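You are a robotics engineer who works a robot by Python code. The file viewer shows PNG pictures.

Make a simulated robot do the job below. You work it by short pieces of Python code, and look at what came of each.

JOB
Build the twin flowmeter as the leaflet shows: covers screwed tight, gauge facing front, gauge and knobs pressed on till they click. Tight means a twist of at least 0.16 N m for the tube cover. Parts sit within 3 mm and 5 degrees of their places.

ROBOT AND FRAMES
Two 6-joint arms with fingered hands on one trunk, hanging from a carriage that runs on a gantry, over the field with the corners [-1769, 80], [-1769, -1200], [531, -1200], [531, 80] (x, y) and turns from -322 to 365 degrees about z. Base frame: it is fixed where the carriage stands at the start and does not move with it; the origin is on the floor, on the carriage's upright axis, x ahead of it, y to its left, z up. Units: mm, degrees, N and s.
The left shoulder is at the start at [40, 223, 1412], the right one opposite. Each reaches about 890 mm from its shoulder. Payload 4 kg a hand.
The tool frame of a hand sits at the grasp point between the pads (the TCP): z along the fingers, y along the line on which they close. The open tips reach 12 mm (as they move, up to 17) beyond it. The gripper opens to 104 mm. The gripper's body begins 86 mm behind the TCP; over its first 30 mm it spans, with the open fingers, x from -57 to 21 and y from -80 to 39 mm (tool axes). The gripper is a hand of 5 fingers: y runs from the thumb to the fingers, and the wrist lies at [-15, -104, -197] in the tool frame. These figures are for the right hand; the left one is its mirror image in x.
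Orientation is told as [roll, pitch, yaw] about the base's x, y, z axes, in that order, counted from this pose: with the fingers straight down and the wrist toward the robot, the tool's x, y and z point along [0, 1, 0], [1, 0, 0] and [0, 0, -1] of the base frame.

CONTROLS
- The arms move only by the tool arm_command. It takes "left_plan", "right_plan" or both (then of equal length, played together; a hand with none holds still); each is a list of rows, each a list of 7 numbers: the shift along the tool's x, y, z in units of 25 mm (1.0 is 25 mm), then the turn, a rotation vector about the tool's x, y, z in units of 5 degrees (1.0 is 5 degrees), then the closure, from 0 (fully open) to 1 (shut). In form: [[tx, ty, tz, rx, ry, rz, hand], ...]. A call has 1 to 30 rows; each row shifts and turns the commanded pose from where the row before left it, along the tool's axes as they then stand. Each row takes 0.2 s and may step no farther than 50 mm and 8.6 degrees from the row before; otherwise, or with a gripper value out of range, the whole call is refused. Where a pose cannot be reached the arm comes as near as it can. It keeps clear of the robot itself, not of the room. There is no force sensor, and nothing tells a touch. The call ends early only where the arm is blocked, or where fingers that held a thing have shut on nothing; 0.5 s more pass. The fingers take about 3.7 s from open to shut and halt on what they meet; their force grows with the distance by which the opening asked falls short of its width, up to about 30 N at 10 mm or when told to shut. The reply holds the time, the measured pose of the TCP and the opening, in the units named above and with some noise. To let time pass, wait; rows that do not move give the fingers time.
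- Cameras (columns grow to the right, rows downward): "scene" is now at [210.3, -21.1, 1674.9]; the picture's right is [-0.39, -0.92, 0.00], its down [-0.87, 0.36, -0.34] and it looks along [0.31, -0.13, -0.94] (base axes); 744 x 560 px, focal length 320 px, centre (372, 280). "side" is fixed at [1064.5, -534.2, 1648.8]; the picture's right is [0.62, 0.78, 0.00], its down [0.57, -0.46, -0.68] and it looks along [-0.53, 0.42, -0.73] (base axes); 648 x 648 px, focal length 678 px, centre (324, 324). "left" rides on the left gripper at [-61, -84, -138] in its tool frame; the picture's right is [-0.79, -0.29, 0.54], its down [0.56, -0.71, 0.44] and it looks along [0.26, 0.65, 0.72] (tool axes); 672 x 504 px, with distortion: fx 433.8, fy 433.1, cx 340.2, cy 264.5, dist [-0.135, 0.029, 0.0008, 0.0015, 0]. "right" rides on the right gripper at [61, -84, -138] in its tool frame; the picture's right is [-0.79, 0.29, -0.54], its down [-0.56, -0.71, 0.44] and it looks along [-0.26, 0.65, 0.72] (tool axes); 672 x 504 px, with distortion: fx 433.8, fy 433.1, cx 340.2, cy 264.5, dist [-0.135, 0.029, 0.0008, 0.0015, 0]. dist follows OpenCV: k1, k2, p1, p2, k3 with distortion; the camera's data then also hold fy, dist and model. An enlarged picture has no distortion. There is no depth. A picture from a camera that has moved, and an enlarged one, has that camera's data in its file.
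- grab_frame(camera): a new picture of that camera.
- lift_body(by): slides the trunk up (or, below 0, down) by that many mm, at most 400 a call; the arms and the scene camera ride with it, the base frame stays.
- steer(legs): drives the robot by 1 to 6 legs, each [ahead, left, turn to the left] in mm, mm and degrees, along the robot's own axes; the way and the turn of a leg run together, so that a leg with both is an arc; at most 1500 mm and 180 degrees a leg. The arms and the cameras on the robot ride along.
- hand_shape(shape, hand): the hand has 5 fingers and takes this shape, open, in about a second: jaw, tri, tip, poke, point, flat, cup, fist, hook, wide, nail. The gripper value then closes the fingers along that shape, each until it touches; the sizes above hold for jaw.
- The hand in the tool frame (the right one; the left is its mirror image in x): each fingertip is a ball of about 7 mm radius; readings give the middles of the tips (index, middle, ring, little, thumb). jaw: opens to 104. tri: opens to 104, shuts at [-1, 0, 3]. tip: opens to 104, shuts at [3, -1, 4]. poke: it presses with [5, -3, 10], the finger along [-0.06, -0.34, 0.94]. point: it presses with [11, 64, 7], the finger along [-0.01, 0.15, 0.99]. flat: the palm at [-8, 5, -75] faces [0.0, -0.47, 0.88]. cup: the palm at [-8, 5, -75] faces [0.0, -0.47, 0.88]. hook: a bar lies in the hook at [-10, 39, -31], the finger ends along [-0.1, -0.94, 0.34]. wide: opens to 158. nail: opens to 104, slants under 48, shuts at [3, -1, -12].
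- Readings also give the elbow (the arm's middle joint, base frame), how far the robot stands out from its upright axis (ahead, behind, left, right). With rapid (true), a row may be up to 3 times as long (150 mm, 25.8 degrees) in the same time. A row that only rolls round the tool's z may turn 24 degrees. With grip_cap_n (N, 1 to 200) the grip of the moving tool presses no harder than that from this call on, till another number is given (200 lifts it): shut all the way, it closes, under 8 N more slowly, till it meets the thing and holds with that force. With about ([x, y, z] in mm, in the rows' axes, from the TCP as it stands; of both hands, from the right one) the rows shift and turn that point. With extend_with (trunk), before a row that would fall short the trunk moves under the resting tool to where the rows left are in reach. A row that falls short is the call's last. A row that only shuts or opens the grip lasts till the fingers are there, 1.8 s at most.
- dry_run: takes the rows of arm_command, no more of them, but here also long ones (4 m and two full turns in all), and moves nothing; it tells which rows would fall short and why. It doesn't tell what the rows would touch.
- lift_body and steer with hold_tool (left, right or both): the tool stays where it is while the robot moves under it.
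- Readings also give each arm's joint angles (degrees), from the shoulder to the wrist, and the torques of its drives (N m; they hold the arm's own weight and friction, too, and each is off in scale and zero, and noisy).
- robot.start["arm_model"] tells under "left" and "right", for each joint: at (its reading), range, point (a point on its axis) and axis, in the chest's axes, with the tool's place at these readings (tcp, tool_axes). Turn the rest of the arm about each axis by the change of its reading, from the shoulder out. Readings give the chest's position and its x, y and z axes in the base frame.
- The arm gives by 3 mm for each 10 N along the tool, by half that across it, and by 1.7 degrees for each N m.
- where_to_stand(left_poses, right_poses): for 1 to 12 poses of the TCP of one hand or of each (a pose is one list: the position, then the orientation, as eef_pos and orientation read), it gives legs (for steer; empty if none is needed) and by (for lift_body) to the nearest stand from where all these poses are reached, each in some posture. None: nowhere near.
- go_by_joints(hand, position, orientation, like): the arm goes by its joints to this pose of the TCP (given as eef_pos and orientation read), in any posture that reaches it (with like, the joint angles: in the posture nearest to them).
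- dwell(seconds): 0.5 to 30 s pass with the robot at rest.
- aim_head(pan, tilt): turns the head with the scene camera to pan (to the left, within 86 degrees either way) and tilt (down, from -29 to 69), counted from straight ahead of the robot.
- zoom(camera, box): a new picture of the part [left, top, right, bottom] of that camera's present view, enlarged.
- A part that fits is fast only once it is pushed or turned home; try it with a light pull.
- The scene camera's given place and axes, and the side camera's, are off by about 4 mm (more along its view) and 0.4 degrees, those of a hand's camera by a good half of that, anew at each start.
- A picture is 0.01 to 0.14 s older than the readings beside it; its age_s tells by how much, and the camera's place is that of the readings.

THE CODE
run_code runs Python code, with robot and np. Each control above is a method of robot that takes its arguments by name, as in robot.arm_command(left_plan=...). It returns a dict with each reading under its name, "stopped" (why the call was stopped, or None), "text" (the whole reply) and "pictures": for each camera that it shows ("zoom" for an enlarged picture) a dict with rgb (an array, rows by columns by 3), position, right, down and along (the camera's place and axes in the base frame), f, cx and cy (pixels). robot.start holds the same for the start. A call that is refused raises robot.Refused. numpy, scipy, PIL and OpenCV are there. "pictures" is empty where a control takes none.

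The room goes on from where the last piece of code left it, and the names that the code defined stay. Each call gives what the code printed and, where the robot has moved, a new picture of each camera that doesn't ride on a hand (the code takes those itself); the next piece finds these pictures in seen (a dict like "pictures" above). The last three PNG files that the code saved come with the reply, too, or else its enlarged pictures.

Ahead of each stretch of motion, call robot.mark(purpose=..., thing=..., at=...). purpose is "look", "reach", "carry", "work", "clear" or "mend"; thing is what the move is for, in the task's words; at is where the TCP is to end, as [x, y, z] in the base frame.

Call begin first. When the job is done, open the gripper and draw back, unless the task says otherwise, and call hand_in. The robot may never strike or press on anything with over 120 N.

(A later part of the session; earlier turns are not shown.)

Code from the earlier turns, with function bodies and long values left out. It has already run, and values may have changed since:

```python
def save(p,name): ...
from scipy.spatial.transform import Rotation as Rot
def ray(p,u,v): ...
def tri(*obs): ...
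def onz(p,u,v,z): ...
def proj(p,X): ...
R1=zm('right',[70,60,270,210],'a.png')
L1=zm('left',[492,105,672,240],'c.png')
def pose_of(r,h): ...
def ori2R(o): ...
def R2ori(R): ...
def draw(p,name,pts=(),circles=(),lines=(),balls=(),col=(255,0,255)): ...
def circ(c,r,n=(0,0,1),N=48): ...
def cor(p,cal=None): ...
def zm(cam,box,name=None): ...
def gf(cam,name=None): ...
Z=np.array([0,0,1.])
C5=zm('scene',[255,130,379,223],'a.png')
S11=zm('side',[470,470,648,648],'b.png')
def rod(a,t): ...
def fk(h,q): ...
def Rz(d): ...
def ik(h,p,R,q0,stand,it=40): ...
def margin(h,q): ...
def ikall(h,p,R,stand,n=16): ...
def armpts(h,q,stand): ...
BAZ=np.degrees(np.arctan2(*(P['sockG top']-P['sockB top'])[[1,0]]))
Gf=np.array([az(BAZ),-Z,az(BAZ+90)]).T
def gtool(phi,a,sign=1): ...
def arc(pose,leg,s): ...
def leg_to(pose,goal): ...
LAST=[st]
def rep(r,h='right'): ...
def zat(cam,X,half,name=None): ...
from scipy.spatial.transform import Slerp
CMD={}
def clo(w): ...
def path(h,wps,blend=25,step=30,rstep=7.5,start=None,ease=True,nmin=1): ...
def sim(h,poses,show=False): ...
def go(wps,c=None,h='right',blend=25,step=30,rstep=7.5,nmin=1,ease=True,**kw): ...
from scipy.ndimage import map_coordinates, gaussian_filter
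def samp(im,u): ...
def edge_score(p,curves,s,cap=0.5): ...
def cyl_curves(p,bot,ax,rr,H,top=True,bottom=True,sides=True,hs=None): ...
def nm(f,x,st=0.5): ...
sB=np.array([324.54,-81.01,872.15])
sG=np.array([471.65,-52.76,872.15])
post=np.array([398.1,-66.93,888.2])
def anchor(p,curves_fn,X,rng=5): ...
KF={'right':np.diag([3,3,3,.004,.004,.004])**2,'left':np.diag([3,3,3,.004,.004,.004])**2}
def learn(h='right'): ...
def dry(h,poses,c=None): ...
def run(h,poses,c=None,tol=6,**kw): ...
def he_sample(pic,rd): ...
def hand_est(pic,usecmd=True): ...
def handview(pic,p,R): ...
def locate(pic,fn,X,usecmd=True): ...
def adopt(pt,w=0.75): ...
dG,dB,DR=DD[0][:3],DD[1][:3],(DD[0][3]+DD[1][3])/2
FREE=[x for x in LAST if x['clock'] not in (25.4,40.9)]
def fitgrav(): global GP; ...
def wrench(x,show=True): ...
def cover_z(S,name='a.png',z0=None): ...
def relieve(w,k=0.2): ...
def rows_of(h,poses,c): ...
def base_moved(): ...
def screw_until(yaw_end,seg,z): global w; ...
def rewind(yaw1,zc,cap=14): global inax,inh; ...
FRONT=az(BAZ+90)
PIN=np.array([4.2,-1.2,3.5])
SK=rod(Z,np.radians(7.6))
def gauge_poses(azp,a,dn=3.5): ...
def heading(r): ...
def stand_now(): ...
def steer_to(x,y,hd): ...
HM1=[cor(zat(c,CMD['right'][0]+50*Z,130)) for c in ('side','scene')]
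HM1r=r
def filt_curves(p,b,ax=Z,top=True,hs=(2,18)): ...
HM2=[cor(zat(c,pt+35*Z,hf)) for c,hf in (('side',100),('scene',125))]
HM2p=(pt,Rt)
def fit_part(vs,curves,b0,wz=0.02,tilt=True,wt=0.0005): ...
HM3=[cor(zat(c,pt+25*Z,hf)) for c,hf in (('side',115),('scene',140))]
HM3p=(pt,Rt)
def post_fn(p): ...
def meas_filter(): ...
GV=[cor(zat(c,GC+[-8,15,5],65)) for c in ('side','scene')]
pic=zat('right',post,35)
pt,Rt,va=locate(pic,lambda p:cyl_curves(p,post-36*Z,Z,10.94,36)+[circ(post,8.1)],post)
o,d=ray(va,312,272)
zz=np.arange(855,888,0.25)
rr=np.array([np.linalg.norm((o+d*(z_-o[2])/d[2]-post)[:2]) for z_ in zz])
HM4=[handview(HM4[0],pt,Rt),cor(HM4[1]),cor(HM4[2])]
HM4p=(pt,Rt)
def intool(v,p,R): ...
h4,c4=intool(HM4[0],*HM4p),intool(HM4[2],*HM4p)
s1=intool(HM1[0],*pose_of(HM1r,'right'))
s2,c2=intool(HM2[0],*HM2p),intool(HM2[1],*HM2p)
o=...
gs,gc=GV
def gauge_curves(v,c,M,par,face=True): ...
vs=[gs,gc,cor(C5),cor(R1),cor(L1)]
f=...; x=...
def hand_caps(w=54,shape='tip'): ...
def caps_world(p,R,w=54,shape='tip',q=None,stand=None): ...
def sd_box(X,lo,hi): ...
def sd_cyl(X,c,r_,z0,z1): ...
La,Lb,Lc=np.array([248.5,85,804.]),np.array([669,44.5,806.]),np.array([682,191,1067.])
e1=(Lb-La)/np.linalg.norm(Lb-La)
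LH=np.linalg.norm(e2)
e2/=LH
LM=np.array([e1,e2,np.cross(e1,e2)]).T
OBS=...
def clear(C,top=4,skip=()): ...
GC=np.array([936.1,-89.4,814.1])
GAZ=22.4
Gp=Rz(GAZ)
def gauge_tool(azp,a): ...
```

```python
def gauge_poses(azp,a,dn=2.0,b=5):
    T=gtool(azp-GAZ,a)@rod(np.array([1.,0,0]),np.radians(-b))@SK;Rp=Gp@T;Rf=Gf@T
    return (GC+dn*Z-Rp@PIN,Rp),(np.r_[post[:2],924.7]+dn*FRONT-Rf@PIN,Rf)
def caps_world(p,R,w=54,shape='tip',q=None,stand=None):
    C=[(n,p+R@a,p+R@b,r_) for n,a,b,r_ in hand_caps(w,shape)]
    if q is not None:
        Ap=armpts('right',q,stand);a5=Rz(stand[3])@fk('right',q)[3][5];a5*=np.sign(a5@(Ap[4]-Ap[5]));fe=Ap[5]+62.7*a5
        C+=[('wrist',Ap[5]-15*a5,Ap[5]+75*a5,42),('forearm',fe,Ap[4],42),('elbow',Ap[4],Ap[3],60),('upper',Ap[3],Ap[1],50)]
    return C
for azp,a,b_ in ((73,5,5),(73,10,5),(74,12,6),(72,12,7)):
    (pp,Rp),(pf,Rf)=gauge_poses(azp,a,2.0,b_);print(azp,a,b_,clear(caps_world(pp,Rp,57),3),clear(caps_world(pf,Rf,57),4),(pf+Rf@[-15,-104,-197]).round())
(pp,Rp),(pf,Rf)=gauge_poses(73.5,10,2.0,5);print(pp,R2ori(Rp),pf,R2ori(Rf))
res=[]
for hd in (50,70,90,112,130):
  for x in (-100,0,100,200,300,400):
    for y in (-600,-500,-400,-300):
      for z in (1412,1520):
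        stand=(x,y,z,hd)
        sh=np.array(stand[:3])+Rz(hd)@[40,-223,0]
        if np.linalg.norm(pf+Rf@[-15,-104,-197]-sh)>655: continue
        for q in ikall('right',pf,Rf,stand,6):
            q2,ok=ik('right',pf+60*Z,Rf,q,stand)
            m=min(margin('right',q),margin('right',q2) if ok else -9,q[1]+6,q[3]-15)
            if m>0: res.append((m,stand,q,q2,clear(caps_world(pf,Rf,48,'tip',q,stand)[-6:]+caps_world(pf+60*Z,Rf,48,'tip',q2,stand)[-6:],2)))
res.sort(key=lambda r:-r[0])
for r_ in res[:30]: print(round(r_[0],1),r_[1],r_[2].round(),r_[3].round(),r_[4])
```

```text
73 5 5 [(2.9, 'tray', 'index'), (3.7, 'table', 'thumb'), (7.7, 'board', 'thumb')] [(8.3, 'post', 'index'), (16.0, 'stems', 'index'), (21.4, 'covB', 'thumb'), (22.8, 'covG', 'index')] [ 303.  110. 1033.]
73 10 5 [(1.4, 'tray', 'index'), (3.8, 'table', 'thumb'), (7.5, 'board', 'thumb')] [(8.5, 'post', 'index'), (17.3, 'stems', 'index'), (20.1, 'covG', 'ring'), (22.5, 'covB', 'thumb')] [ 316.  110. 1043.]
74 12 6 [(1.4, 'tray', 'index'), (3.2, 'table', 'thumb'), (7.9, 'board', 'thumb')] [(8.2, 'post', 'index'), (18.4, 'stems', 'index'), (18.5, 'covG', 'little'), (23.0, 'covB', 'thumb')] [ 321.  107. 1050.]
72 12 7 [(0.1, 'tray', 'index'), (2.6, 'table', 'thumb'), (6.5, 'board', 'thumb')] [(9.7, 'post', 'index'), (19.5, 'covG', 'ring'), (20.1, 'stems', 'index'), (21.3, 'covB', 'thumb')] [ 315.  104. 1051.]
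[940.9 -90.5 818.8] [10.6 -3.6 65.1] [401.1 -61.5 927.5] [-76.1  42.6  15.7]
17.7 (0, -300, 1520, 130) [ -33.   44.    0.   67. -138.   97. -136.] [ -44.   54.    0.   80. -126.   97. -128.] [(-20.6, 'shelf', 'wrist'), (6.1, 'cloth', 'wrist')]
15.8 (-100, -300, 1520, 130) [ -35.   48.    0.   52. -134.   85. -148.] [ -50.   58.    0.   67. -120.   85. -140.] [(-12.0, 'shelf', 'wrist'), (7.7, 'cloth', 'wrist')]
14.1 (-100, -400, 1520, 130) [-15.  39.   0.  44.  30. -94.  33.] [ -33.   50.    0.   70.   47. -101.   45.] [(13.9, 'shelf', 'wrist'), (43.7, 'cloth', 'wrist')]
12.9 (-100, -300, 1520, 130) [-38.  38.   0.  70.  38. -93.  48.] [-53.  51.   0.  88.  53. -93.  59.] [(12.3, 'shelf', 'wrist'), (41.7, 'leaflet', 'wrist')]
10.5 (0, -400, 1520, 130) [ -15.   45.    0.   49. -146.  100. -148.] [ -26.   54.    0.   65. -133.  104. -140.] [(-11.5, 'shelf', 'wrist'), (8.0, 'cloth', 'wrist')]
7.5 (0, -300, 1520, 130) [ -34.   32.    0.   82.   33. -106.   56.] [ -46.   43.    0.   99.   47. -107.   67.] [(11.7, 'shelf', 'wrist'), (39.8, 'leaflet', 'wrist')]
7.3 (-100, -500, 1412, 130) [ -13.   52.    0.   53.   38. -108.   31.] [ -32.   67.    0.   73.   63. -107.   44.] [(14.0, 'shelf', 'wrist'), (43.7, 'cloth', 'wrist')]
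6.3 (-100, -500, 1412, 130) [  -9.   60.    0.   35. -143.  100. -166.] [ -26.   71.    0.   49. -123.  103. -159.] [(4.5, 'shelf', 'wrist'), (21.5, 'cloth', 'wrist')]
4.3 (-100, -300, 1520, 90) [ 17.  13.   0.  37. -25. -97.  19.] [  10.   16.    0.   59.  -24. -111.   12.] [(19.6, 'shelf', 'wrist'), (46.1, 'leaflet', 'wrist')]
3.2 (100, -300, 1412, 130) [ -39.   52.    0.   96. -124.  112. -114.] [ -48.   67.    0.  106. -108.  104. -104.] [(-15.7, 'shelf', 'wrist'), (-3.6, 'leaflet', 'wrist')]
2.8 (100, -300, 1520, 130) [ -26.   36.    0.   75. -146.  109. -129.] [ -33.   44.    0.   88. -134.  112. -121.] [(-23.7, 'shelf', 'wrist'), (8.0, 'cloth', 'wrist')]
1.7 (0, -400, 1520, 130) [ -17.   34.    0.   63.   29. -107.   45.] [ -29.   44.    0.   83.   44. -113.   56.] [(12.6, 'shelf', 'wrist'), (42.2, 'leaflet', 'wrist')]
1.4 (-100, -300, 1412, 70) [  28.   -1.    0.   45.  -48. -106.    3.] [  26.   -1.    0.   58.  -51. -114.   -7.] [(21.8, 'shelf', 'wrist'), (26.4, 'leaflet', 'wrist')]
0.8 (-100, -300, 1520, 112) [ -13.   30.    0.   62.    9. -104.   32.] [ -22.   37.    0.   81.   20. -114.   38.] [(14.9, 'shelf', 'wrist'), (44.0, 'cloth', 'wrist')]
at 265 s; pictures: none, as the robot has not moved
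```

```python
res=[]
for a in (0,6):
  (pp,Rp),(pf,Rf)=gauge_poses(73,a,2.0,5)
  for hd in (100,112,125,140):
   for x in (-150,-75,0,75,150):
    for y in (-500,-425,-350,-275):
      for z in (1480,1540,1600):
        stand=(x,y,z,hd);sh=np.array(stand[:3])+Rz(hd)@[40,-223,0]
        if np.linalg.norm(pf+Rf@[-15,-104,-197]-sh)>655: continue
        q,ok=ik('right',pf-8*Z,Rf,[-15,35,0,50,20,-95,30],stand)
        if not ok: continue
        q2,ok=ik('right',pf+80*Z-30*FRONT,Rf,q,stand)
        m=min(margin('right',q),margin('right',q2)+3 if ok else -9,q[1]+6,(q[3]-15)/2,62-q2[1])
        if m>0: res.append((m,a,stand,q,q2,clear(caps_world(pf,Rf,48,'tip',q,stand)[-6:]+caps_world(pf+80*Z-30*FRONT,Rf,48,'tip',q2,stand)[-6:],2)))
res.sort(key=lambda r:-r[0])
for r_ in res[:22]: print(round(r_[0],1),r_[1],r_[2],r_[3].round(),r_[4].round(),r_[5])
(pp,Rp),(pf,Rf)=gauge_poses(73,4,2.0,5)
def gauge_caps(c,M):
    l,s,n=M.T;return [('gauge',c+13*(np.cos(t)*l+np.sin(t)*s),c,14.5) for t in np.linspace(0,6.28,10)]+[('stem',c+25*s,c+46*s,6)]
for up in (25,45,65,85,105):
    print(up,[(bk,clear(caps_world(pf+up*Z-bk*FRONT,Rf,48)+gauge_caps(np.r_[post[:2],924.7]+up*Z-bk*FRONT,Gf),1,('post','stems'))[0]) for bk in (0,20,40,80,130,200)])
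sv=zm('side',[340,20,448,128],'a.png');cv_=zat('scene',(330,180,1147),80,'b.png')
draw(cor(sv),'a.png',lines=[[(322,173,1150),(500,173,1150)],[(322,173,1110),(500,173,1110)],[(322,173,1110),(322,173,1150),(322,400,1150)]]);draw(cor(cv_),'b.png',lines=[[(500,173,1150),(322,173,1150),(322,400,1150)]])
```

```text
17.4 6 (0, -275, 1600, 140) [-26.  22.   0.  50.  26. -87.  48.] [-49.  28.   0.  86.  37. -97.  62.] [(33.5, 'leaflet', 'wrist'), (40.4, 'shelf', 'wrist')]
15.2 0 (-150, -275, 1540, 125) [-22.  31.   0.  45.  16. -87.  30.] [-49.  43.   0.  83.  35. -97.  46.] [(32.7, 'leaflet', 'wrist'), (44.0, 'shelf', 'wrist')]
14.8 6 (-75, -275, 1540, 125) [-27.  29.   0.  64.  20. -98.  42.] [ -50.   43.    0.   95.   38. -103.   57.] [(35.0, 'leaflet', 'wrist'), (40.8, 'shelf', 'wrist')]
14.6 6 (-150, -275, 1540, 125) [-25.  33.   0.  49.  23. -87.  34.] [-53.  47.   0.  85.  43. -92.  51.] [(36.8, 'leaflet', 'wrist'), (41.6, 'shelf', 'wrist')]
14.5 0 (0, -275, 1600, 140) [-22.  20.   0.  44.  20. -87.  44.] [ -46.   25.    0.   84.   30. -101.   57.] [(29.6, 'leaflet', 'wrist'), (43.2, 'shelf', 'wrist')]
14.3 6 (0, -350, 1540, 140) [-31.  32.   0.  65.  36. -98.  51.] [-55.  46.   0.  96.  55. -98.  68.] [(33.0, 'leaflet', 'wrist'), (39.9, 'shelf', 'wrist')]
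13.9 0 (-75, -350, 1540, 140) [-27.  32.   0.  47.  31. -90.  37.] [-55.  45.   0.  85.  50. -94.  55.] [(31.2, 'leaflet', 'wrist'), (43.3, 'shelf', 'wrist')]
13.5 0 (0, -350, 1540, 140) [ -27.   29.    0.   61.   29. -100.   45.] [ -50.   41.    0.   94.   48. -104.   63.] [(29.3, 'leaflet', 'wrist'), (43.0, 'shelf', 'wrist')]
13.0 6 (0, -425, 1540, 140) [-15.  34.   0.  44.  31. -96.  40.] [ -44.   49.    0.   85.   57. -102.   61.] [(35.4, 'leaflet', 'wrist'), (40.5, 'shelf', 'wrist')]
11.8 0 (0, -275, 1540, 140) [-37.  25.   0.  72.  28. -99.  52.] [ -57.   34.    0.  101.   40. -103.   66.] [(28.0, 'leaflet', 'wrist'), (43.0, 'shelf', 'wrist')]
11.7 6 (-150, -275, 1540, 112) [ -8.  29.   0.  43.   4. -91.  26.] [ -33.   41.    0.   81.   23. -106.   37.] [(38.7, 'leaflet', 'wrist'), (43.5, 'shelf', 'wrist')]
11.3 6 (75, -275, 1600, 140) [-25.  17.   0.  59.  23. -95.  54.] [ -44.   23.    0.   92.   31. -107.   66.] [(32.2, 'leaflet', 'wrist'), (40.1, 'shelf', 'wrist')]
10.7 0 (0, -425, 1540, 140) [-11.  31.   0.  38.  24. -96.  34.] [ -40.   45.    0.   83.   49. -107.   55.] [(31.7, 'leaflet', 'wrist'), (43.3, 'shelf', 'wrist')]
10.4 6 (-75, -350, 1540, 125) [-12.  31.   0.  47.  16. -96.  34.] [ -38.   44.    0.   85.   38. -108.   50.] [(36.8, 'leaflet', 'wrist'), (41.7, 'shelf', 'wrist')]
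10.1 0 (-150, -275, 1540, 112) [ -6.  27.   0.  39.  -3. -90.  23.] [ -30.   38.    0.   79.   14. -108.   31.] [(34.4, 'leaflet', 'wrist'), (45.8, 'shelf', 'wrist')]
10.0 6 (-75, -350, 1540, 140) [-30.  34.   0.  51.  37. -88.  42.] [-59.  48.   0.  87.  57. -88.  60.] [(35.1, 'leaflet', 'wrist'), (40.6, 'shelf', 'wrist')]
9.9 0 (-75, -275, 1540, 125) [-24.  27.   0.  60.  13. -98.  37.] [ -46.   38.    0.   93.   30. -108.   50.] [(31.2, 'leaflet', 'wrist'), (43.6, 'shelf', 'wrist')]
9.6 6 (75, -350, 1600, 140) [-13.  22.   0.  44.  23. -94.  48.] [ -36.   29.    0.   85.   37. -108.   63.] [(33.7, 'leaflet', 'wrist'), (40.3, 'shelf', 'wrist')]
8.7 6 (0, -275, 1600, 125) [-13.  19.   0.  46.   8. -92.  42.] [ -34.   25.    0.   84.   19. -109.   51.] [(35.0, 'leaflet', 'wrist'), (41.6, 'shelf', 'wrist')]
8.6 6 (75, -275, 1540, 140) [ -36.   22.    0.   81.   30. -105.   62.] [ -53.   31.    0.  108.   42. -109.   76.] [(30.9, 'leaflet', 'wrist'), (39.5, 'shelf', 'wrist')]
8.4 6 (75, -350, 1540, 140) [ -27.   27.    0.   72.   32. -106.   57.] [ -47.   40.    0.  102.   51. -110.   74.] [(31.8, 'leaflet', 'wrist'), (39.6, 'shelf', 'wrist')]
7.9 6 (0, -275, 1540, 140) [-40.  27.   0.  75.  34. -96.  57.] [-61.  38.   0. 103.  47. -97.  72.] [(31.7, 'leaflet', 'wrist'), (39.7, 'shelf', 'wrist')]
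25 [(0, (25.3, 'covB', 'thumb')), (20, (11.8, 'covG', 'ring')), (40, (5.2, 'covG', 'ring')), (80, (-1.3, 'covG', 'palm')), (130, (-3.0, 'covB', 'camera')), (200, (18.4, 'covB', 'camera'))]
45 [(0, (25.5, 'covG', 'index')), (20, (14.7, 'covG', 'ring')), (40, (9.1, 'covG', 'ring')), (80, (8.4, 'covG', 'ring')), (130, (13.3, 'covB', 'camera')), (200, (28.5, 'covB', 'camera'))]
65 [(0, (25.5, 'covG', 'index')), (20, (21.0, 'covG', 'middle')), (40, (16.9, 'covG', 'middle')), (80, (17.7, 'covG', 'middle')), (130, (32.0, 'covB', 'camera')), (200, (43.1, 'covB', 'camera'))]
85 [(0, (27.0, 'shelf', 'flange')), (20, (25.5, 'covG', 'index')), (40, (23.6, 'covG', 'index')), (80, (31.2, 'covG', 'index')), (130, (46.0, 'covG', 'middle')), (200, (60.0, 'covB', 'camera'))]
105 [(0, (27.0, 'shelf', 'flange')), (20, (38.1, 'covG', 'index')), (40, (36.4, 'covG', 'index')), (80, (42.9, 'covG', 'index')), (130, (59.8, 'covG', 'palm')), (200, (77.9, 'covB', 'camera'))]
at 265 s; pictures: a.png, b.png
```

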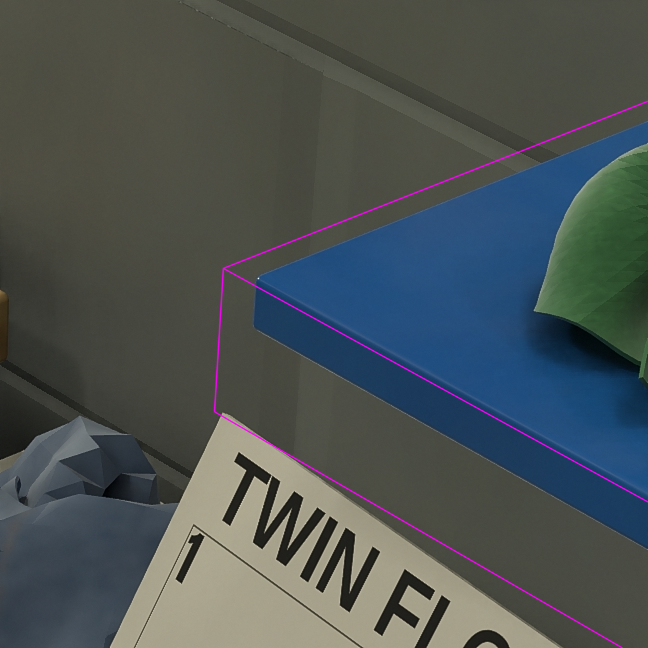

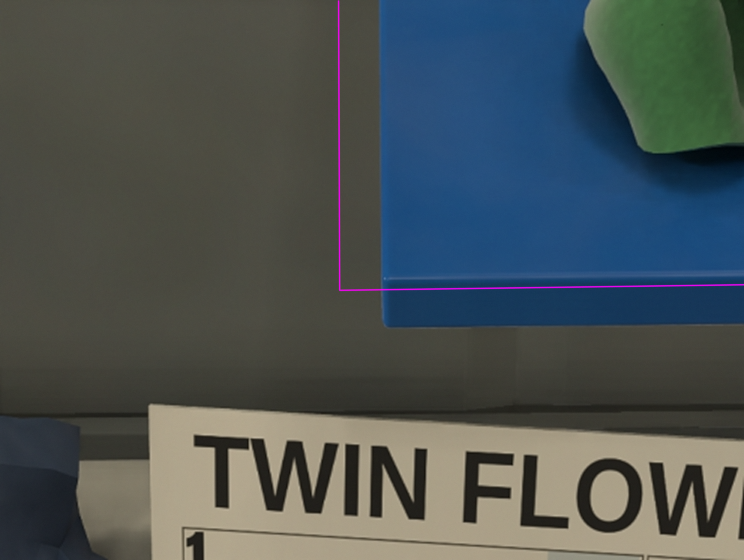

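```python
OBS['shelf']=lambda X:sd_box(X,(330,176,1128),(895,520,1150))
def check(poses,w,shape='tip',extra=None,skip=(),stand=None,q=None):
    stand=stand or stand_now();q=np.array(LAST[-1]['right_joint angles']) if q is None else q;out=[]
    for i,(p,R) in enumerate(poses):
        q,ok=ik('right',p,R,q,stand);C=caps_world(p,R,w,shape,q,stand)+(extra(p,R) if extra else []);out.append(clear(C,1,skip)[0]+(i,))
    return sorted(out)[:4]
(pp,Rp),(pf,Rf)=gauge_poses(73,4,2.0,5)
ps=path('right',[((540,-55,1003),ori2R([0,0,115])),((860,-70,915),Rp),(pp+62*Z,Rp),(pp+26*Z,None)],[40,40,25],36)
print(sim('right',ps),check(ps,57),len(ps))
robot.mark(purpose='reach',thing='gauge',at=[float(v) for v in pp])
r=run('right',ps,clo(57.5));learn();FREE.append(r)
GPAR=np.array([24.8,12.1,36.2,51.6,10.3,5.6])
gfn=lambda v:gauge_curves(v,GC,Gp,GPAR)
pic=zat('right',GC+15*Z,65);pt,Rt,va=locate(pic,gfn,GC+12*Z);he_sample(pic,r)
print('hand-cmd',pt-CMD['right'][0])
bl=[(pt+Rt@np.array(t),7) for t in np.array(LAST[-1]['right_fingertips'])[[0,4]]]
draw(va,'a.png',lines=gfn(va)+[[(964,-150,837.5),(964,0,837.5)],[(964,-150,802.5),(964,0,802.5)]],balls=bl)
for c,n in (('side','b'),('scene','c')):
    v=cor(zat(c,GC+25*Z,75));draw(v,n+'.png',lines=gfn(v),balls=bl)
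```

```text
(np.float64(26.0), np.float64(7.7)) [(11.3, 'tray', 'index', 18), (18.4, 'tray', 'index', 17), (21.1, 'covG', 'index', 2), (23.4, 'covG', 'index', 3)] 19
t 269.7 stop None | pos [940.4, -90.1, 846.9] ori [4.6, -4.4, 65.4] w 57.5
  tips [[9.0, 34.6, 5.1], [-9.8, -3.5, -46.6], [-25.9, -6.7, -56.5], [-42.6, -10.3, -62.4], [-0.2, -35.7, 3.2]]
  q [-13.0, 47.3, 0.0, 61.6, 25.0, -21.8, 49.4] tau [3.7, 16.46, -0.16, 3.07, -1.01, 0.56, 0.11] chest [394.5, -673.9, 1412.1] [397.0, -671.2, 111.6]
  rows 19 margin [26.0, 7.7] err [-0.2  0.3  1.6] [-0.03, -0.03, 0.35]
  anchor right [0.48, 0.62, 0.51] 1.19
hand-cmd [0.9 0.7 0.6]
at 270 s; pictures: scene, side, a.png, b.png, c.png
```

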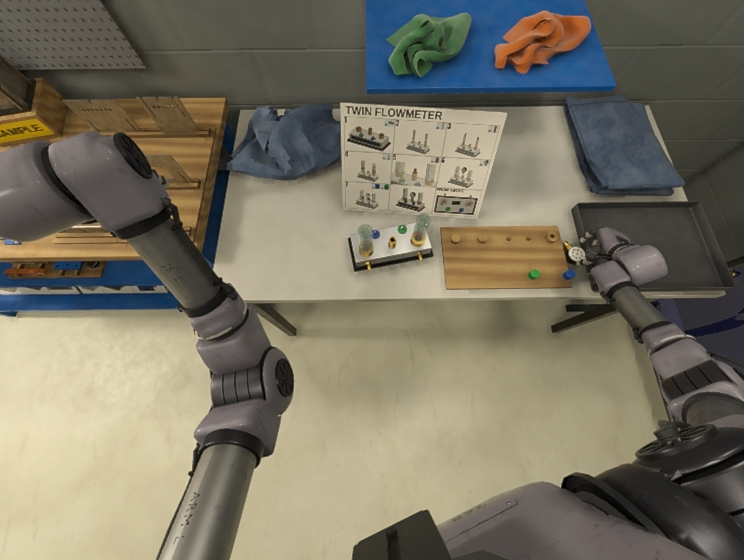

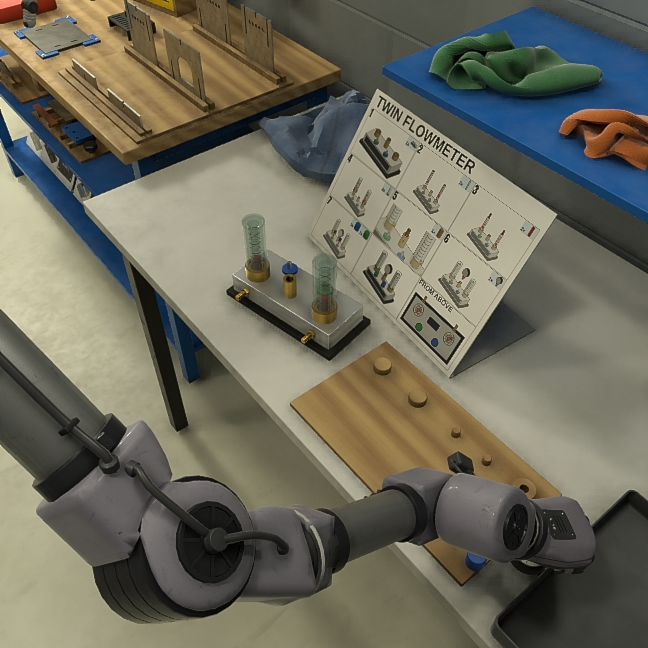

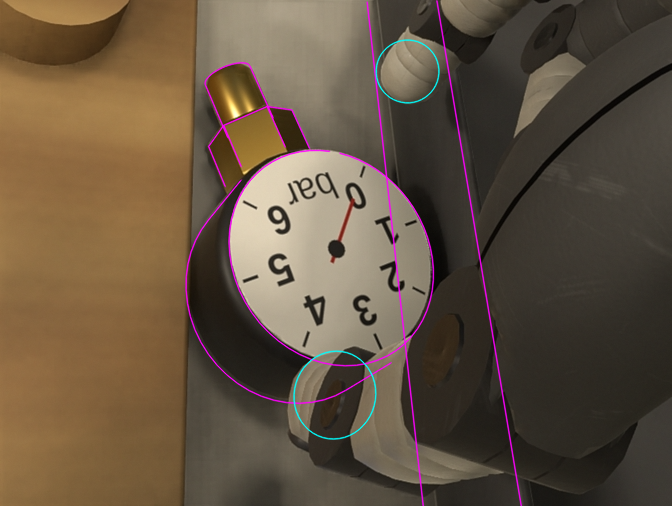

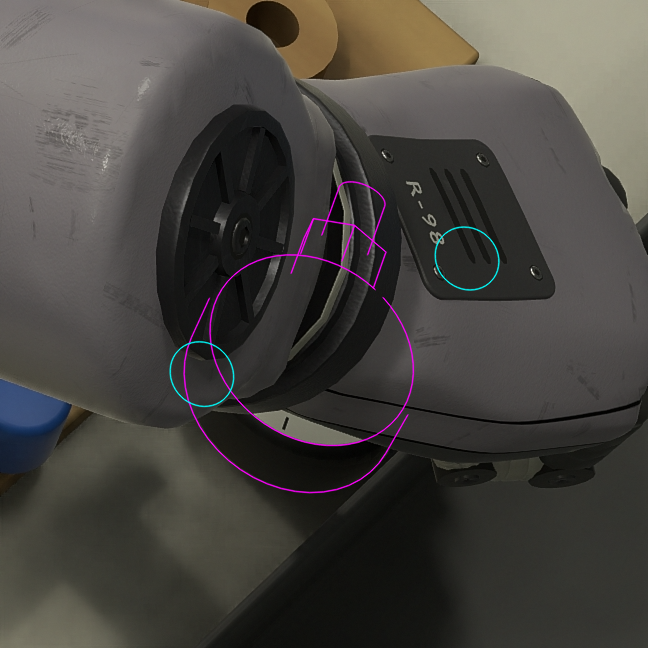

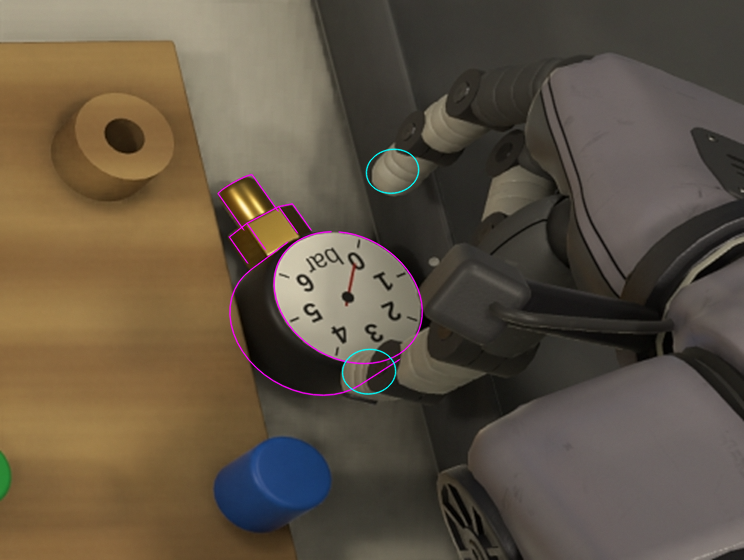

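```python
PIN=np.array([4.1,-0.7,3.6]);(pp,Rp),(pf,Rf)=gauge_poses(73,4,2.0,5)
adopt(pt,0.75)
r=go([(pp,Rp)],step=7);w=wrench(r)
pic=zat('right',GC+10*Z,60);pt,Rt,va=locate(pic,gfn,GC+12*Z);print('hand-cmd',pt-CMD['right'][0])
draw(va,'a.png',lines=gfn(va))
if np.linalg.norm(pt-CMD['right'][0])<2.5 and w[2]>-4:
    adopt(pt,0.7)
    r=go([(pp,Rp)],c=1.0,nmin=6,grip_cap_n=20);wrench(r)
    zat('right',GC+10*Z,60,'b.png');zat('scene',GC+20*Z,60,'c.png')
```

```text
t 271.2 stop None | pos [940.6, -91.0, 819.7] ori [4.6, -4.4, 65.4] w 57.5
  tips [[9.0, 34.6, 5.1], [-9.8, -3.5, -46.6], [-25.9, -6.7, -56.5], [-42.6, -10.3, -62.4], [-0.2, -35.7, 3.2]]
  q [-8.2, 43.6, 0.0, 54.7, 26.4, -19.0, 42.6] tau [5.06, 15.48, -0.43, 3.15, -0.97, 0.72, 0.11] chest [394.5, -673.9, 1412.1] [397.0, -671.2, 111.6]
  rows 6 margin [52.1, 1.7] err [ 0.3 -0.2  0.3] [-0.03, -0.03, 0.35]
  force [-0.3  0.7 -1. ] moment [0.05, -0.06, -0.08] sd Fz,Mz 2.1 0.12 tau res [-0.01, -0.65, 0.06, -0.03, 0.06, 0.08]
  anchor right [-0.32, -0.19, -0.3] 1.02
hand-cmd [ 0.1 -0.8 -0.3]
t 273.4 stop None | pos [939.9, -91.3, 819.8] ori [4.6, -4.4, 65.4] w 39.7
  tips [[7.7, 26.6, 4.0], [-9.9, -2.5, -58.7], [-26.6, -5.4, -64.8], [-43.2, -8.3, -69.9], [-2.7, -30.0, 3.0]]
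  q [-8.3, 43.5, 0.0, 54.9, 26.0, -19.1, 43.0] tau [4.76, 15.58, 0.02, 3.06, -0.84, 0.81, 0.02] chest [394.4, -673.9, 1412.1] [397.0, -671.2, 111.6]
  rows 6 margin [52.1, 0.6] err [-0.4 -0.5  0.4] [-0.03, -0.03, 0.35]
  force [ 0.1  0.8 -1.6] moment [0.11, 0.07, 0.11] sd Fz,Mz 2.1 0.12 tau res [-0.3, -0.5, -0.04, 0.1, 0.16, -0.01]
at 273 s; pictures: scene, side, a.png, b.png, c.png
```

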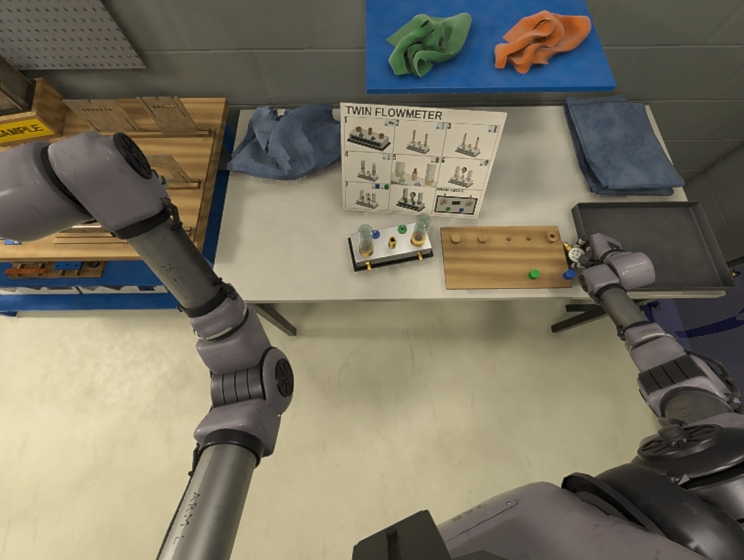

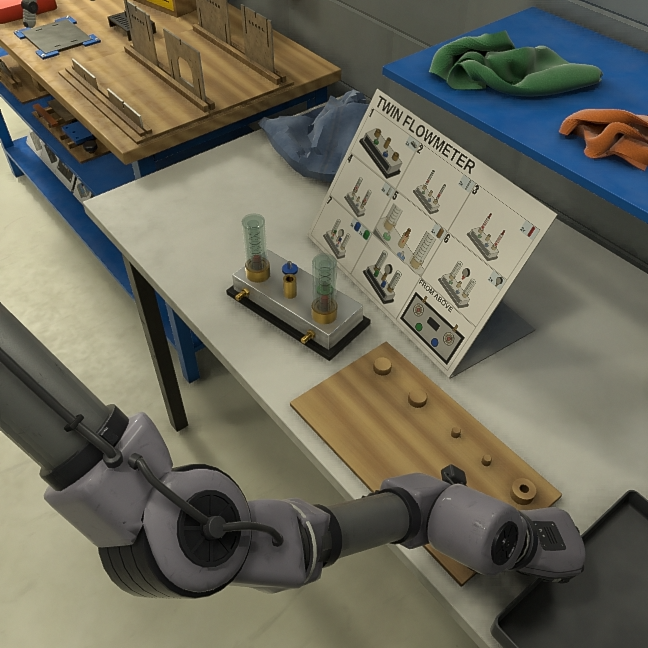

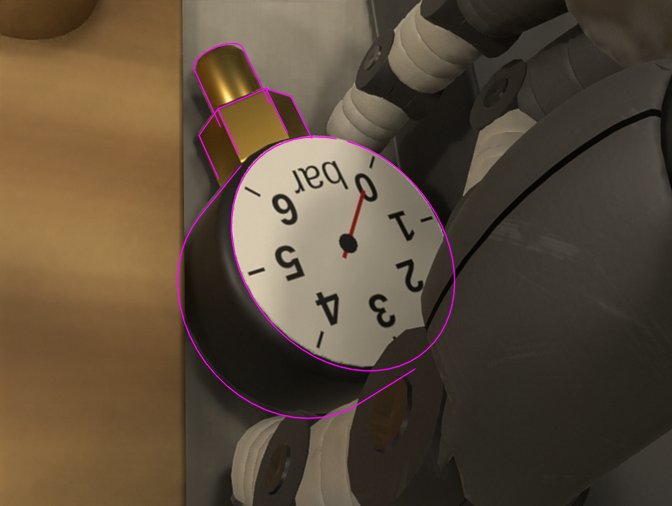

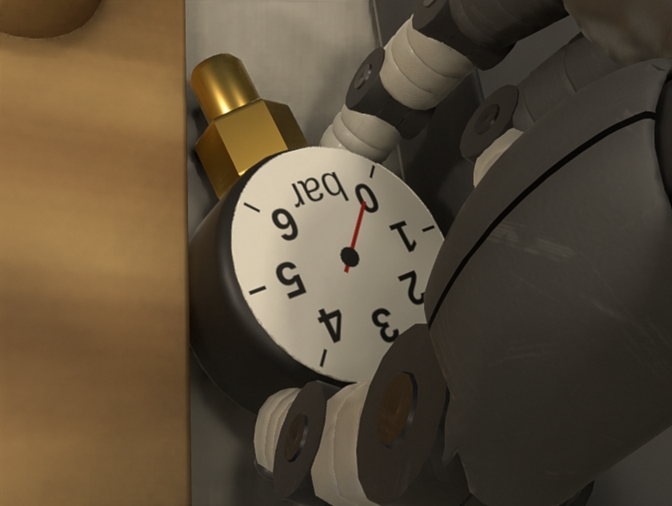

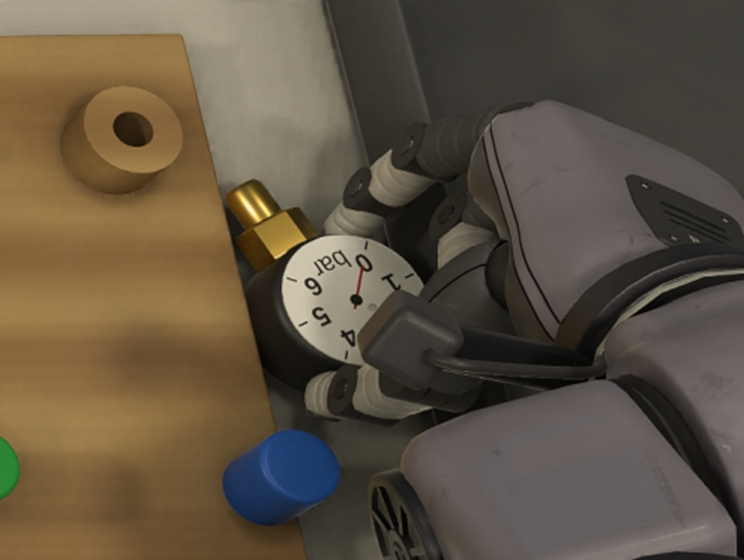

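```python
gx,gy=np.meshgrid(np.arange(-22.5,22.6,0.3),np.arange(-22.5,22.6,0.3));mk=gx**2+gy**2<22.6**2;DP=np.stack([gx[mk],gy[mk],np.full(mk.sum(),GPAR[1])],1)
def gray(p,s):
    key=('gy',s)
    if key not in p:
        g_=np.log(np.asarray(p['rgb'],float).mean(2)+20);p[key]=gaussian_filter(g_,s)
    return p[key]
pxs=gs['f']/np.linalg.norm(gs['position']-GC)
TPL={s:samp(gray(gs,round(s*pxs,1)),proj(gs,GC+DP@Gp.T)) for s in (0.8,0.3)}
def dial_score(v,c,M,s,mask):
    if (v['position']-c)@M[:,2]<0.25*np.linalg.norm(v['position']-c): return 0
    sp=v.setdefault('pxs',v['f']/np.linalg.norm(v['position']-c))
    a=samp(gray(v,round(s*sp,1)),proj(v,c+DP[mask]@M.T));b=TPL[s][mask];a=a-a.mean();b=b-b.mean();return a@b/np.sqrt((a@a)*(b@b)+1e-9)
VIS=(DP[:,:2]@np.array([np.cos(np.radians(-55)),np.sin(np.radians(-55))]))<10.5
def fit_gauge(vs,c0,M0,dial=(0,),wp=0.003):
    un=lambda x:(c0+x[:3],Rot.from_rotvec(x[3:],degrees=True).as_matrix()@M0);x=np.zeros(6)
    for s,e in ((0.8,3),(0.8,2),(0.3,1.2),(0.3,1.2)):
        x,f=nm(lambda x:-sum(edge_score(v,gauge_curves(v,*un(x),GPAR,face=(v['position']-c0)@M0[:,2]>0),e) for v in vs)-2*sum(dial_score(vs[i],*un(x),s,VIS) for i in dial)+wp*x[:3]@x[:3],x,s*1.5)
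    c,M=un(x);print('gauge fit: shift',x[:3],'rot',x[3:],'dial',[round(dial_score(vs[i],c,M,0.3,VIS),3) for i in dial]);return c,M
robot.mark(purpose='carry',thing='gauge',at=[float(v) for v in pf])
GIN=(Rp.T@(GC-pp)+[-1.2,-1,0],Rp.T@Gp)
r=run('right',[(CMD['right'][0]+np.array(d),Rp) for d in ((0,0,3),(0,0,9),(-1,0,17),(-2,0,27),(-4,0,38),(-6,0,46))]);learn();wrench(r)
def meas_gauge(cams=('right','scene'),half=65,anch=None):
    p,R=pose_of(LAST[-1],'right');X=p+R@(GIN[0]+GIN[1][:,1]*(30 if anch else 8));V=[zat(c,X,half) for c in cams]
    p,R=hand_est(V[0]);v0=handview(V[0],p,R);vs=[v0]+[cor(v) for v in V[1:]]
    if anch:
        vs=[anchor(v,anch,post,3.5) for v in vs];p=p+vs[0]['position']-v0['position']
    c,M=fit_gauge(vs,p+R@GIN[0],R@GIN[1])
    for v,n in zip(vs,'abc'): draw(v,n+'.png',lines=gauge_curves(v,c,M,GPAR,face=(v['position']-c)@M[:,2]>0)+(anch(v) if anch else []),col=(0,255,255))
    return c,M,p,R
c,M,p,R=meas_gauge();GIN=(R.T@(c-p),R.T@M);print(GIN[0])
```

```text
t 275.1 stop None | pos [933.6, -91.1, 863.7] ori [4.5, -4.4, 65.4] w 39.9
  tips [[7.7, 26.6, 4.0], [-9.9, -2.5, -58.7], [-26.7, -3.7, -66.7], [-43.2, -8.3, -69.9], [0.3, -30.4, 2.3]]
  q [-17.4, 49.8, 0.0, 67.7, 21.4, -24.0, 57.2] tau [4.9, 16.68, -0.03, 2.33, -0.87, 0.66, 0.02] chest [394.3, -673.9, 1412.1] [397.0, -671.2, 111.6]
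  rows 6 margin [48.7, 3.6] err [-0.7 -0.3 -1.7] [-0.07, -0.12, 0.34]
  force [ 1.6  3.1 -2.3] moment [-0.03, 0.11, 0.06] sd Fz,Mz 1.9 0.11 tau res [0.91, 0.62, -0.38, 0.12, 0.14, -0.01]
gauge fit: shift [-0.7  1.6 -1.3] rot [ 1.1  0.1 -1.7] dial [np.float64(0.845)]
[ 3.9 -0.8  7.1]
at 275 s; pictures: scene, side, a.png, b.png
```

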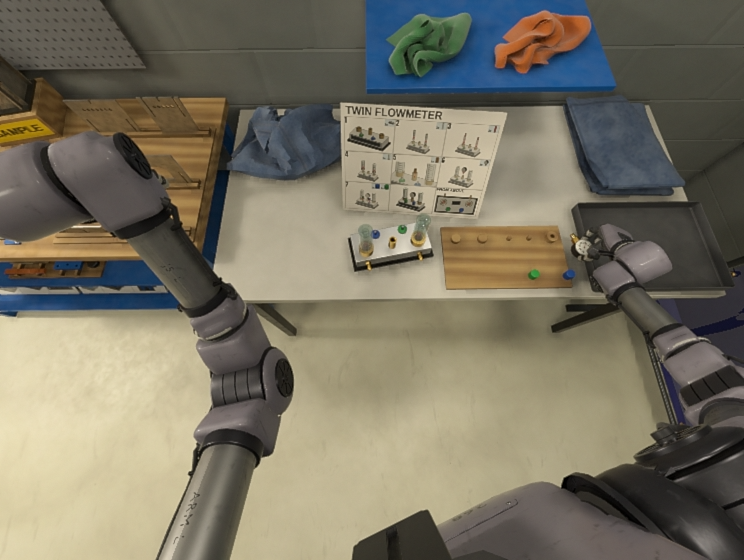

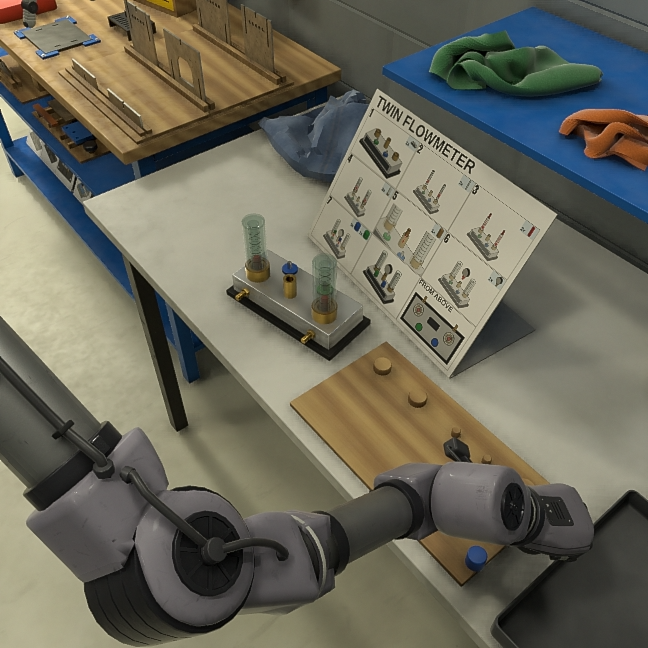

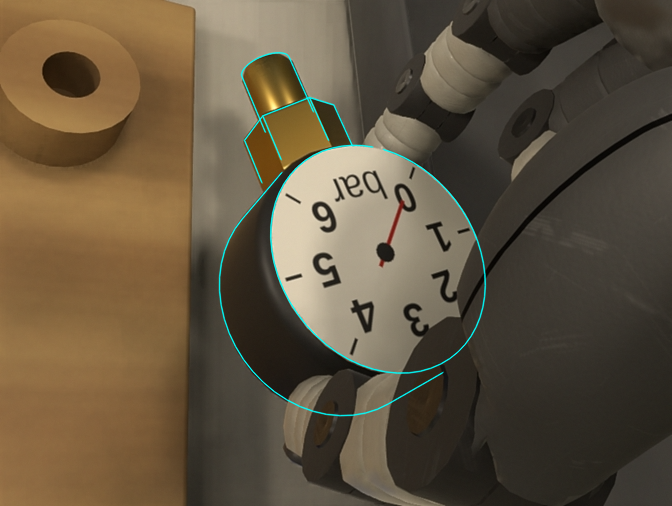

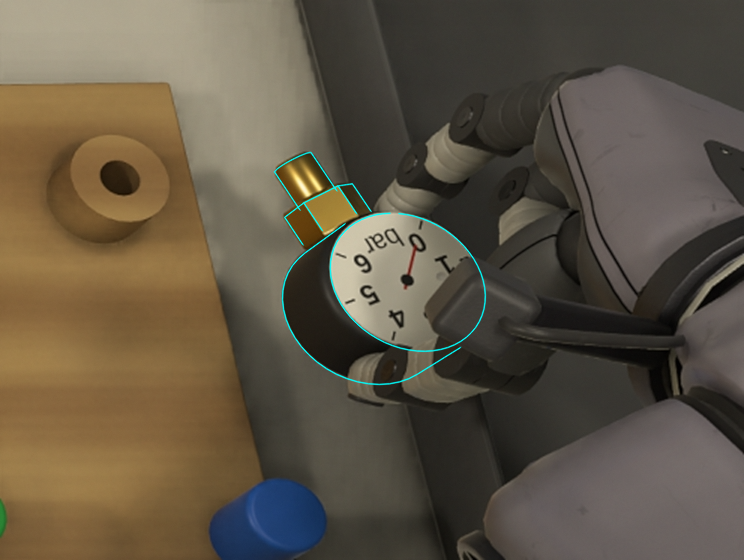

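```python
GF=np.r_[post[:2],924.5]
def gpose(c,M=None):
    M=Gf if M is None else M;R=M@GIN[1].T;return np.array(c)-R@GIN[0],R
gext=lambda p,R:gauge_caps(p+R@GIN[0],R@GIN[1])
def remap(pose,s_from,s_to):
    D=Rz(s_to[3]-s_from[3]);return np.array(s_to[:3])+D@(pose[0]-np.array(s_from[:3])),D@pose[1]
for S1_ in [(-45,-345,1540,135),(-30,-330,1560,135),(-60,-330,1550,130),(-40,-310,1570,132)]:
    q,ok=ik('right',*gpose(GF-8*Z),[-15,35,0,50,20,-95,30],S1_);s=str(q.round())+str(ok)
    for c_ in (GF+25*Z,GF+95*Z-30*FRONT):
        q,ok=ik('right',*gpose(c_),q,S1_);s+=str(q.round())+str(ok)
    print(S1_,s)
S1_=(-40,-325,1560,134);Sa=stand_now();Sb=(Sa[0],Sa[1],S1_[2],Sa[3])
pre=gpose(GF+95*Z-30*FRONT);preb=remap(pre,S1_,Sb);print('pre',pre[0],'in this stand',preb[0],R2ori(preb[1]))
st0=remap(CMD['right'][:2],Sa,Sb)
ps=path('right',[preb],step=34,rstep=7.5,start=st0);q=np.array(LAST[-1]['right_joint angles'])
for p_,R_ in ps:
    q,ok=ik('right',p_,R_,q,Sb);print(p_.round(),q.round(),ok)
lg=leg_to((Sb[0],Sb[1],Sb[3]),(S1_[0],S1_[1],S1_[3]));print(lg)
for s_ in np.linspace(0.4,1,7):
    a_=arc((Sb[0],Sb[1],Sb[3]),lg,s_);Ss=(a_[0],a_[1],S1_[2],a_[2]);po=remap(pre,S1_,Ss)
    print(np.round(Ss),po[0].round(),clear(caps_world(*po,42,'tip',q,Ss)+gext(*po),2),'left tips',(np.array(Ss[:3])+Rz(Ss[3])@[660,200,-195]).round())
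c0=cor(gf('scene'));print('box top',tri((c0,0,95),(cor(seen['side']|{'cam':'side'}),160,5)) if False else '')
```

```text
(-45, -345, 1540, 135) [-24.  32.   0.  55.  29. -96.  40.]True[ -32.   36.    0.   69.   36. -101.   45.]True[-54.  50.   0.  94.  54. -99.  61.]True
(-30, -330, 1560, 135) [-22.  28.   0.  51.  26. -94.  40.]True[ -30.   32.    0.   66.   32. -100.   45.]True[ -50.   43.    0.   92.   48. -102.   60.]True
(-60, -330, 1550, 130) [-18.  30.   0.  49.  22. -95.  36.]True[ -27.   34.    0.   64.   28. -101.   40.]True[ -47.   46.    0.   91.   46. -104.   55.]True
(-40, -310, 1570, 132) [-19.  26.   0.  48.  21. -92.  38.]True[-28.  30.   0.  63.  27. -99.  43.]True[ -47.   40.    0.   90.   41. -104.   56.]True
pre [ 405.8  -89.  1022.4] in this stand [ 896.2 -623.9 1022.4] [-82.5  44.3  -6.6]
[ 933. -107. 1013.] [-21.  51.   0.  71.  22. -27.  60.] True
[ 931. -139. 1014.] [-27.  55.   0.  77.  24. -33.  64.] True
[ 928. -171. 1014.] [-33.  58.   0.  83.  26. -38.  68.] True
[ 926. -204. 1015.] [-39.  61.   0.  87.  29. -42.  71.] True
[ 924. -236. 1015.] [-44.  65.   0.  91.  33. -46.  74.] True
[ 922. -268. 1016.] [-49.  68.   0.  94.  37. -48.  76.] True
[ 919. -300. 1017.] [-53.  71.   0.  97.  41. -51.  78.] True
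[ 917. -332. 1017.] [-56.  72.   0.  99.  45. -54.  79.] True
[ 915. -365. 1018.] [-58.  72.   0. 101.  48. -58.  78.] True
[ 912. -397. 1018.] [-58.  71.   0. 102.  50. -63.  76.] True
[ 910. -429. 1019.] [-57.  68.   0. 102.  52. -69.  73.] True
[ 908. -461. 1019.] [-56.  64.   0. 102.  53. -75.  71.] True
[ 906. -493. 1020.] [-54.  60.   0. 101.  53. -81.  68.] True
[ 903. -526. 1021.] [-53.  56.   0.  99.  52. -87.  66.] True
[ 901. -558. 1021.] [-52.  52.   0.  98.  51. -92.  64.] True
[ 899. -590. 1022.] [-51.  48.   0.  95.  49. -97.  61.] True
[ 897. -613. 1022.] [ -50.   45.    0.   93.   48. -100.   59.] True
[ 896. -624. 1022.] [ -50.   43.    0.   92.   47. -101.   59.] True
[532.1552430604187, 176.27745851433417, 22.20923059588823]
[ 237. -514. 1560.  121.] [ 725. -387. 1022.] [(212.2, 'covG', 'camera'), (213.2, 'table', 'palm')] left tips [-272.  -49. 1365.]
[ 194. -478. 1560.  123.] [ 677. -333. 1022.] [(145.9, 'covG', 'camera'), (191.6, 'board', 'palm')] left tips [-332.  -33. 1365.]
[ 150. -444. 1560.  125.] [ 627. -280. 1022.] [(90.0, 'covG', 'camera'), (169.3, 'colG', 'camera')] left tips [-394.  -19. 1365.]
[ 104. -412. 1560.  127.] [ 574. -229. 1022.] [(63.3, 'covG', 'camera'), (117.0, 'covB', 'camera')] left tips [-455.   -8. 1365.]
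[  57. -381. 1560.  130.] [ 520. -180. 1022.] [(44.3, 'covG', 'palm'), (79.5, 'covB', 'camera')] left tips [-517.    1. 1365.]
[   9. -352. 1560.  132.] [ 464. -133. 1022.] [(18.3, 'covG', 'index'), (77.0, 'covB', 'camera')] left tips [-580.    7. 1365.]
[ -40. -325. 1560.  134.] [ 406.  -89. 1022.] [(32.8, 'covG', 'index'), (39.9, 'shelf', 'wrist')] left tips [-642.   11. 1365.]
box top
at 275 s; pictures: none, as the robot has not moved
```

```python
def lift_to(z):
    r0=LAST[-1];r=rep(robot.lift_body(by=float(z-r0['chest position'][2])));d=np.array(r['chest position'])-np.array(r0['chest position'])
    for h in CMD: CMD[h][0]=CMD[h][0]+d;KF[h]=KF[h]+np.diag([1,1,2,.001,.001,.001])**2;learn(h)
    if r['stopped']: raise Exception('lift stopped')
    return r
r=lift_to(1560)
Sb=stand_now();S1_=(-40,-325,Sb[2],134)
pre=gpose(GF+108*Z-40*FRONT);preb=remap(pre,S1_,Sb)
ps=path('right',[preb],step=34,rstep=7.5)
t=dry('right',ps+[remap(gpose(c_),S1_,Sb) for c_ in (GF+70*Z,GF+30*Z,GF-12*Z)]);print(t,sim('right',ps))
assert t.startswith('every')
r=run('right',ps);learn();FREE.append(r);fitgrav()
r=steer_to(S1_[0],S1_[1],S1_[3]);FREE.append(r);print('want',pre[0])
c,M,p,R=meas_gauge(('right','side'))
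```

```text
t 277.4 stop None | pos [935.0, -91.5, 1011.8] ori [4.6, -4.4, 65.3] w 39.8
  tips [[7.7, 26.6, 4.0], [-9.9, -2.5, -58.7], [-26.7, -3.7, -66.7], [-43.2, -8.3, -69.9], [0.3, -30.4, 2.3]]
  q [-17.3, 49.8, 0.0, 67.5, 21.6, -23.9, 57.0] tau [3.77, 17.16, -0.23, 2.97, -1.06, 0.55, 0.09] chest [395.3, -672.4, 1559.4] [397.0, -671.2, 111.6]
every row is in reach
right fingertips at the last pose, as now bent (base frame): [[914.0, -597.0, 891.0], [918.0, -538.0, 931.0], [930.0, -534.0, 944.0], [939.0, -533.0, 959.0], [879.0, -593.0, 936.0]] (-1, np.float64(9.3))
Traceback (most recent call last):
  File "code89", line 13, in <module>
    r=run('right',ps);learn();FREE.append(r);fitgrav()
  File "code38", line 9, in run
    if (m[0]<0 or m[1]>26) and not kw.pop('force',False): raise Exception('IK margin %s'%(m,))
                                                          ^^^^^^^^^^^^^^^^^^^^^^^^^^^^^^^^^^^^
Exception: IK margin (-1, np.float64(9.3))
at 277 s; pictures: scene, side
```

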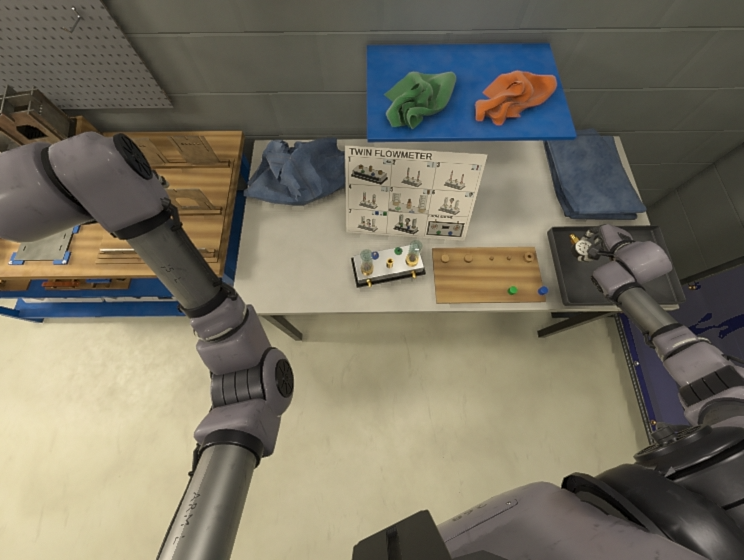

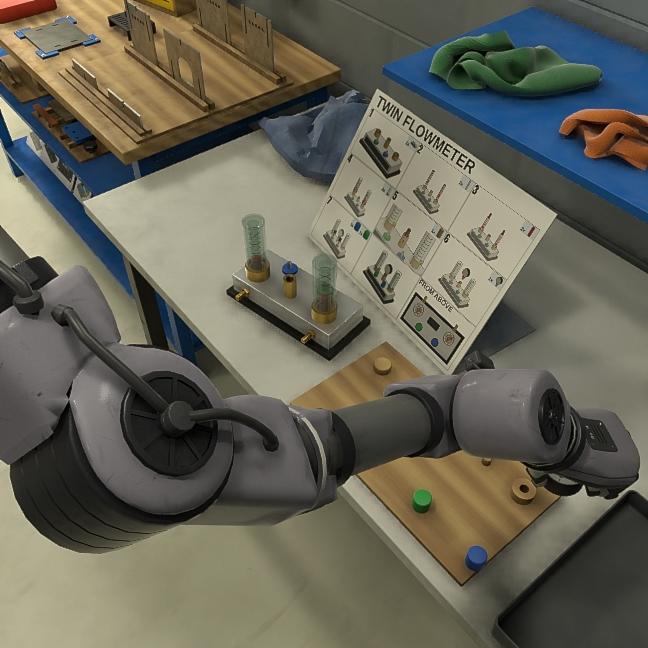

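```python
Rm=Slerp([0,1],Rot.from_matrix([CMD['right'][1],preb[1]]))(0.58).as_matrix()
ps=path('right',[((CMD['right'][0]+preb[0])/2+[10,0,-30],Rm),preb],blend=150,step=34,rstep=7.5);print(sim('right',ps),check(ps,42,extra=gext))
r=run('right',ps);learn();FREE.append(r);fitgrav()
r=steer_to(S1_[0],S1_[1],S1_[3]);FREE.append(r);print('want',pre[0])
c,M,p,R=meas_gauge(('right','side'))
```

```text
(np.float64(11.6), np.float64(7.0)) [(138.4, 'tray', 'stem', 5), (138.6, 'tray', 'stem', 4), (141.7, 'blue', 'stem', 3), (147.0, 'tray', 'gauge', 2)]
t 281.4 stop None | pos [892.5, -634.7, 1034.2] ori [-82.2, 44.2, -6.3] w 39.4
  tips [[7.7, 26.6, 4.0], [-9.9, -2.5, -58.7], [-26.7, -3.7, -66.7], [-43.2, -8.3, -69.9], [-0.5, -30.2, 2.9]]
  q [-54.5, 45.6, 0.0, 96.8, 49.6, -100.1, 62.3] tau [-6.58, 8.3, -0.2, 0.89, -0.51, -0.99, -0.04] chest [395.2, -672.4, 1559.5] [397.0, -671.2, 111.6]
  rows 18 margin [11.6, 7.0] err [-2.8 -2.4 -1.2] [0.21, -0.1, 0.04]
t 284.8 stop None | pos [410.4, -101.3, 1037.1] ori [-82.3, 44.2, 15.9] w 39.4
  tips [[7.7, 26.6, 4.0], [-9.9, -2.5, -58.7], [-26.7, -3.7, -66.7], [-43.2, -8.3, -69.9], [-0.5, -30.2, 2.9]]
  q [-54.5, 45.7, 0.0, 96.6, 49.7, -100.0, 62.2] tau [-6.66, 8.32, 0.23, 1.48, -0.45, -0.97, 0.05] chest [-35.9, -327.1, 1560.4] [-34.7, -326.1, 134.1]
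  extra {}
want [ 407.7  -98.8 1035.4]
gauge fit: shift [-0.4  0.5  0.7] rot [ 0.4  1.8 -0.6] dial [np.float64(0.941)]
at 285 s; pictures: scene, side, a.png, b.png
```

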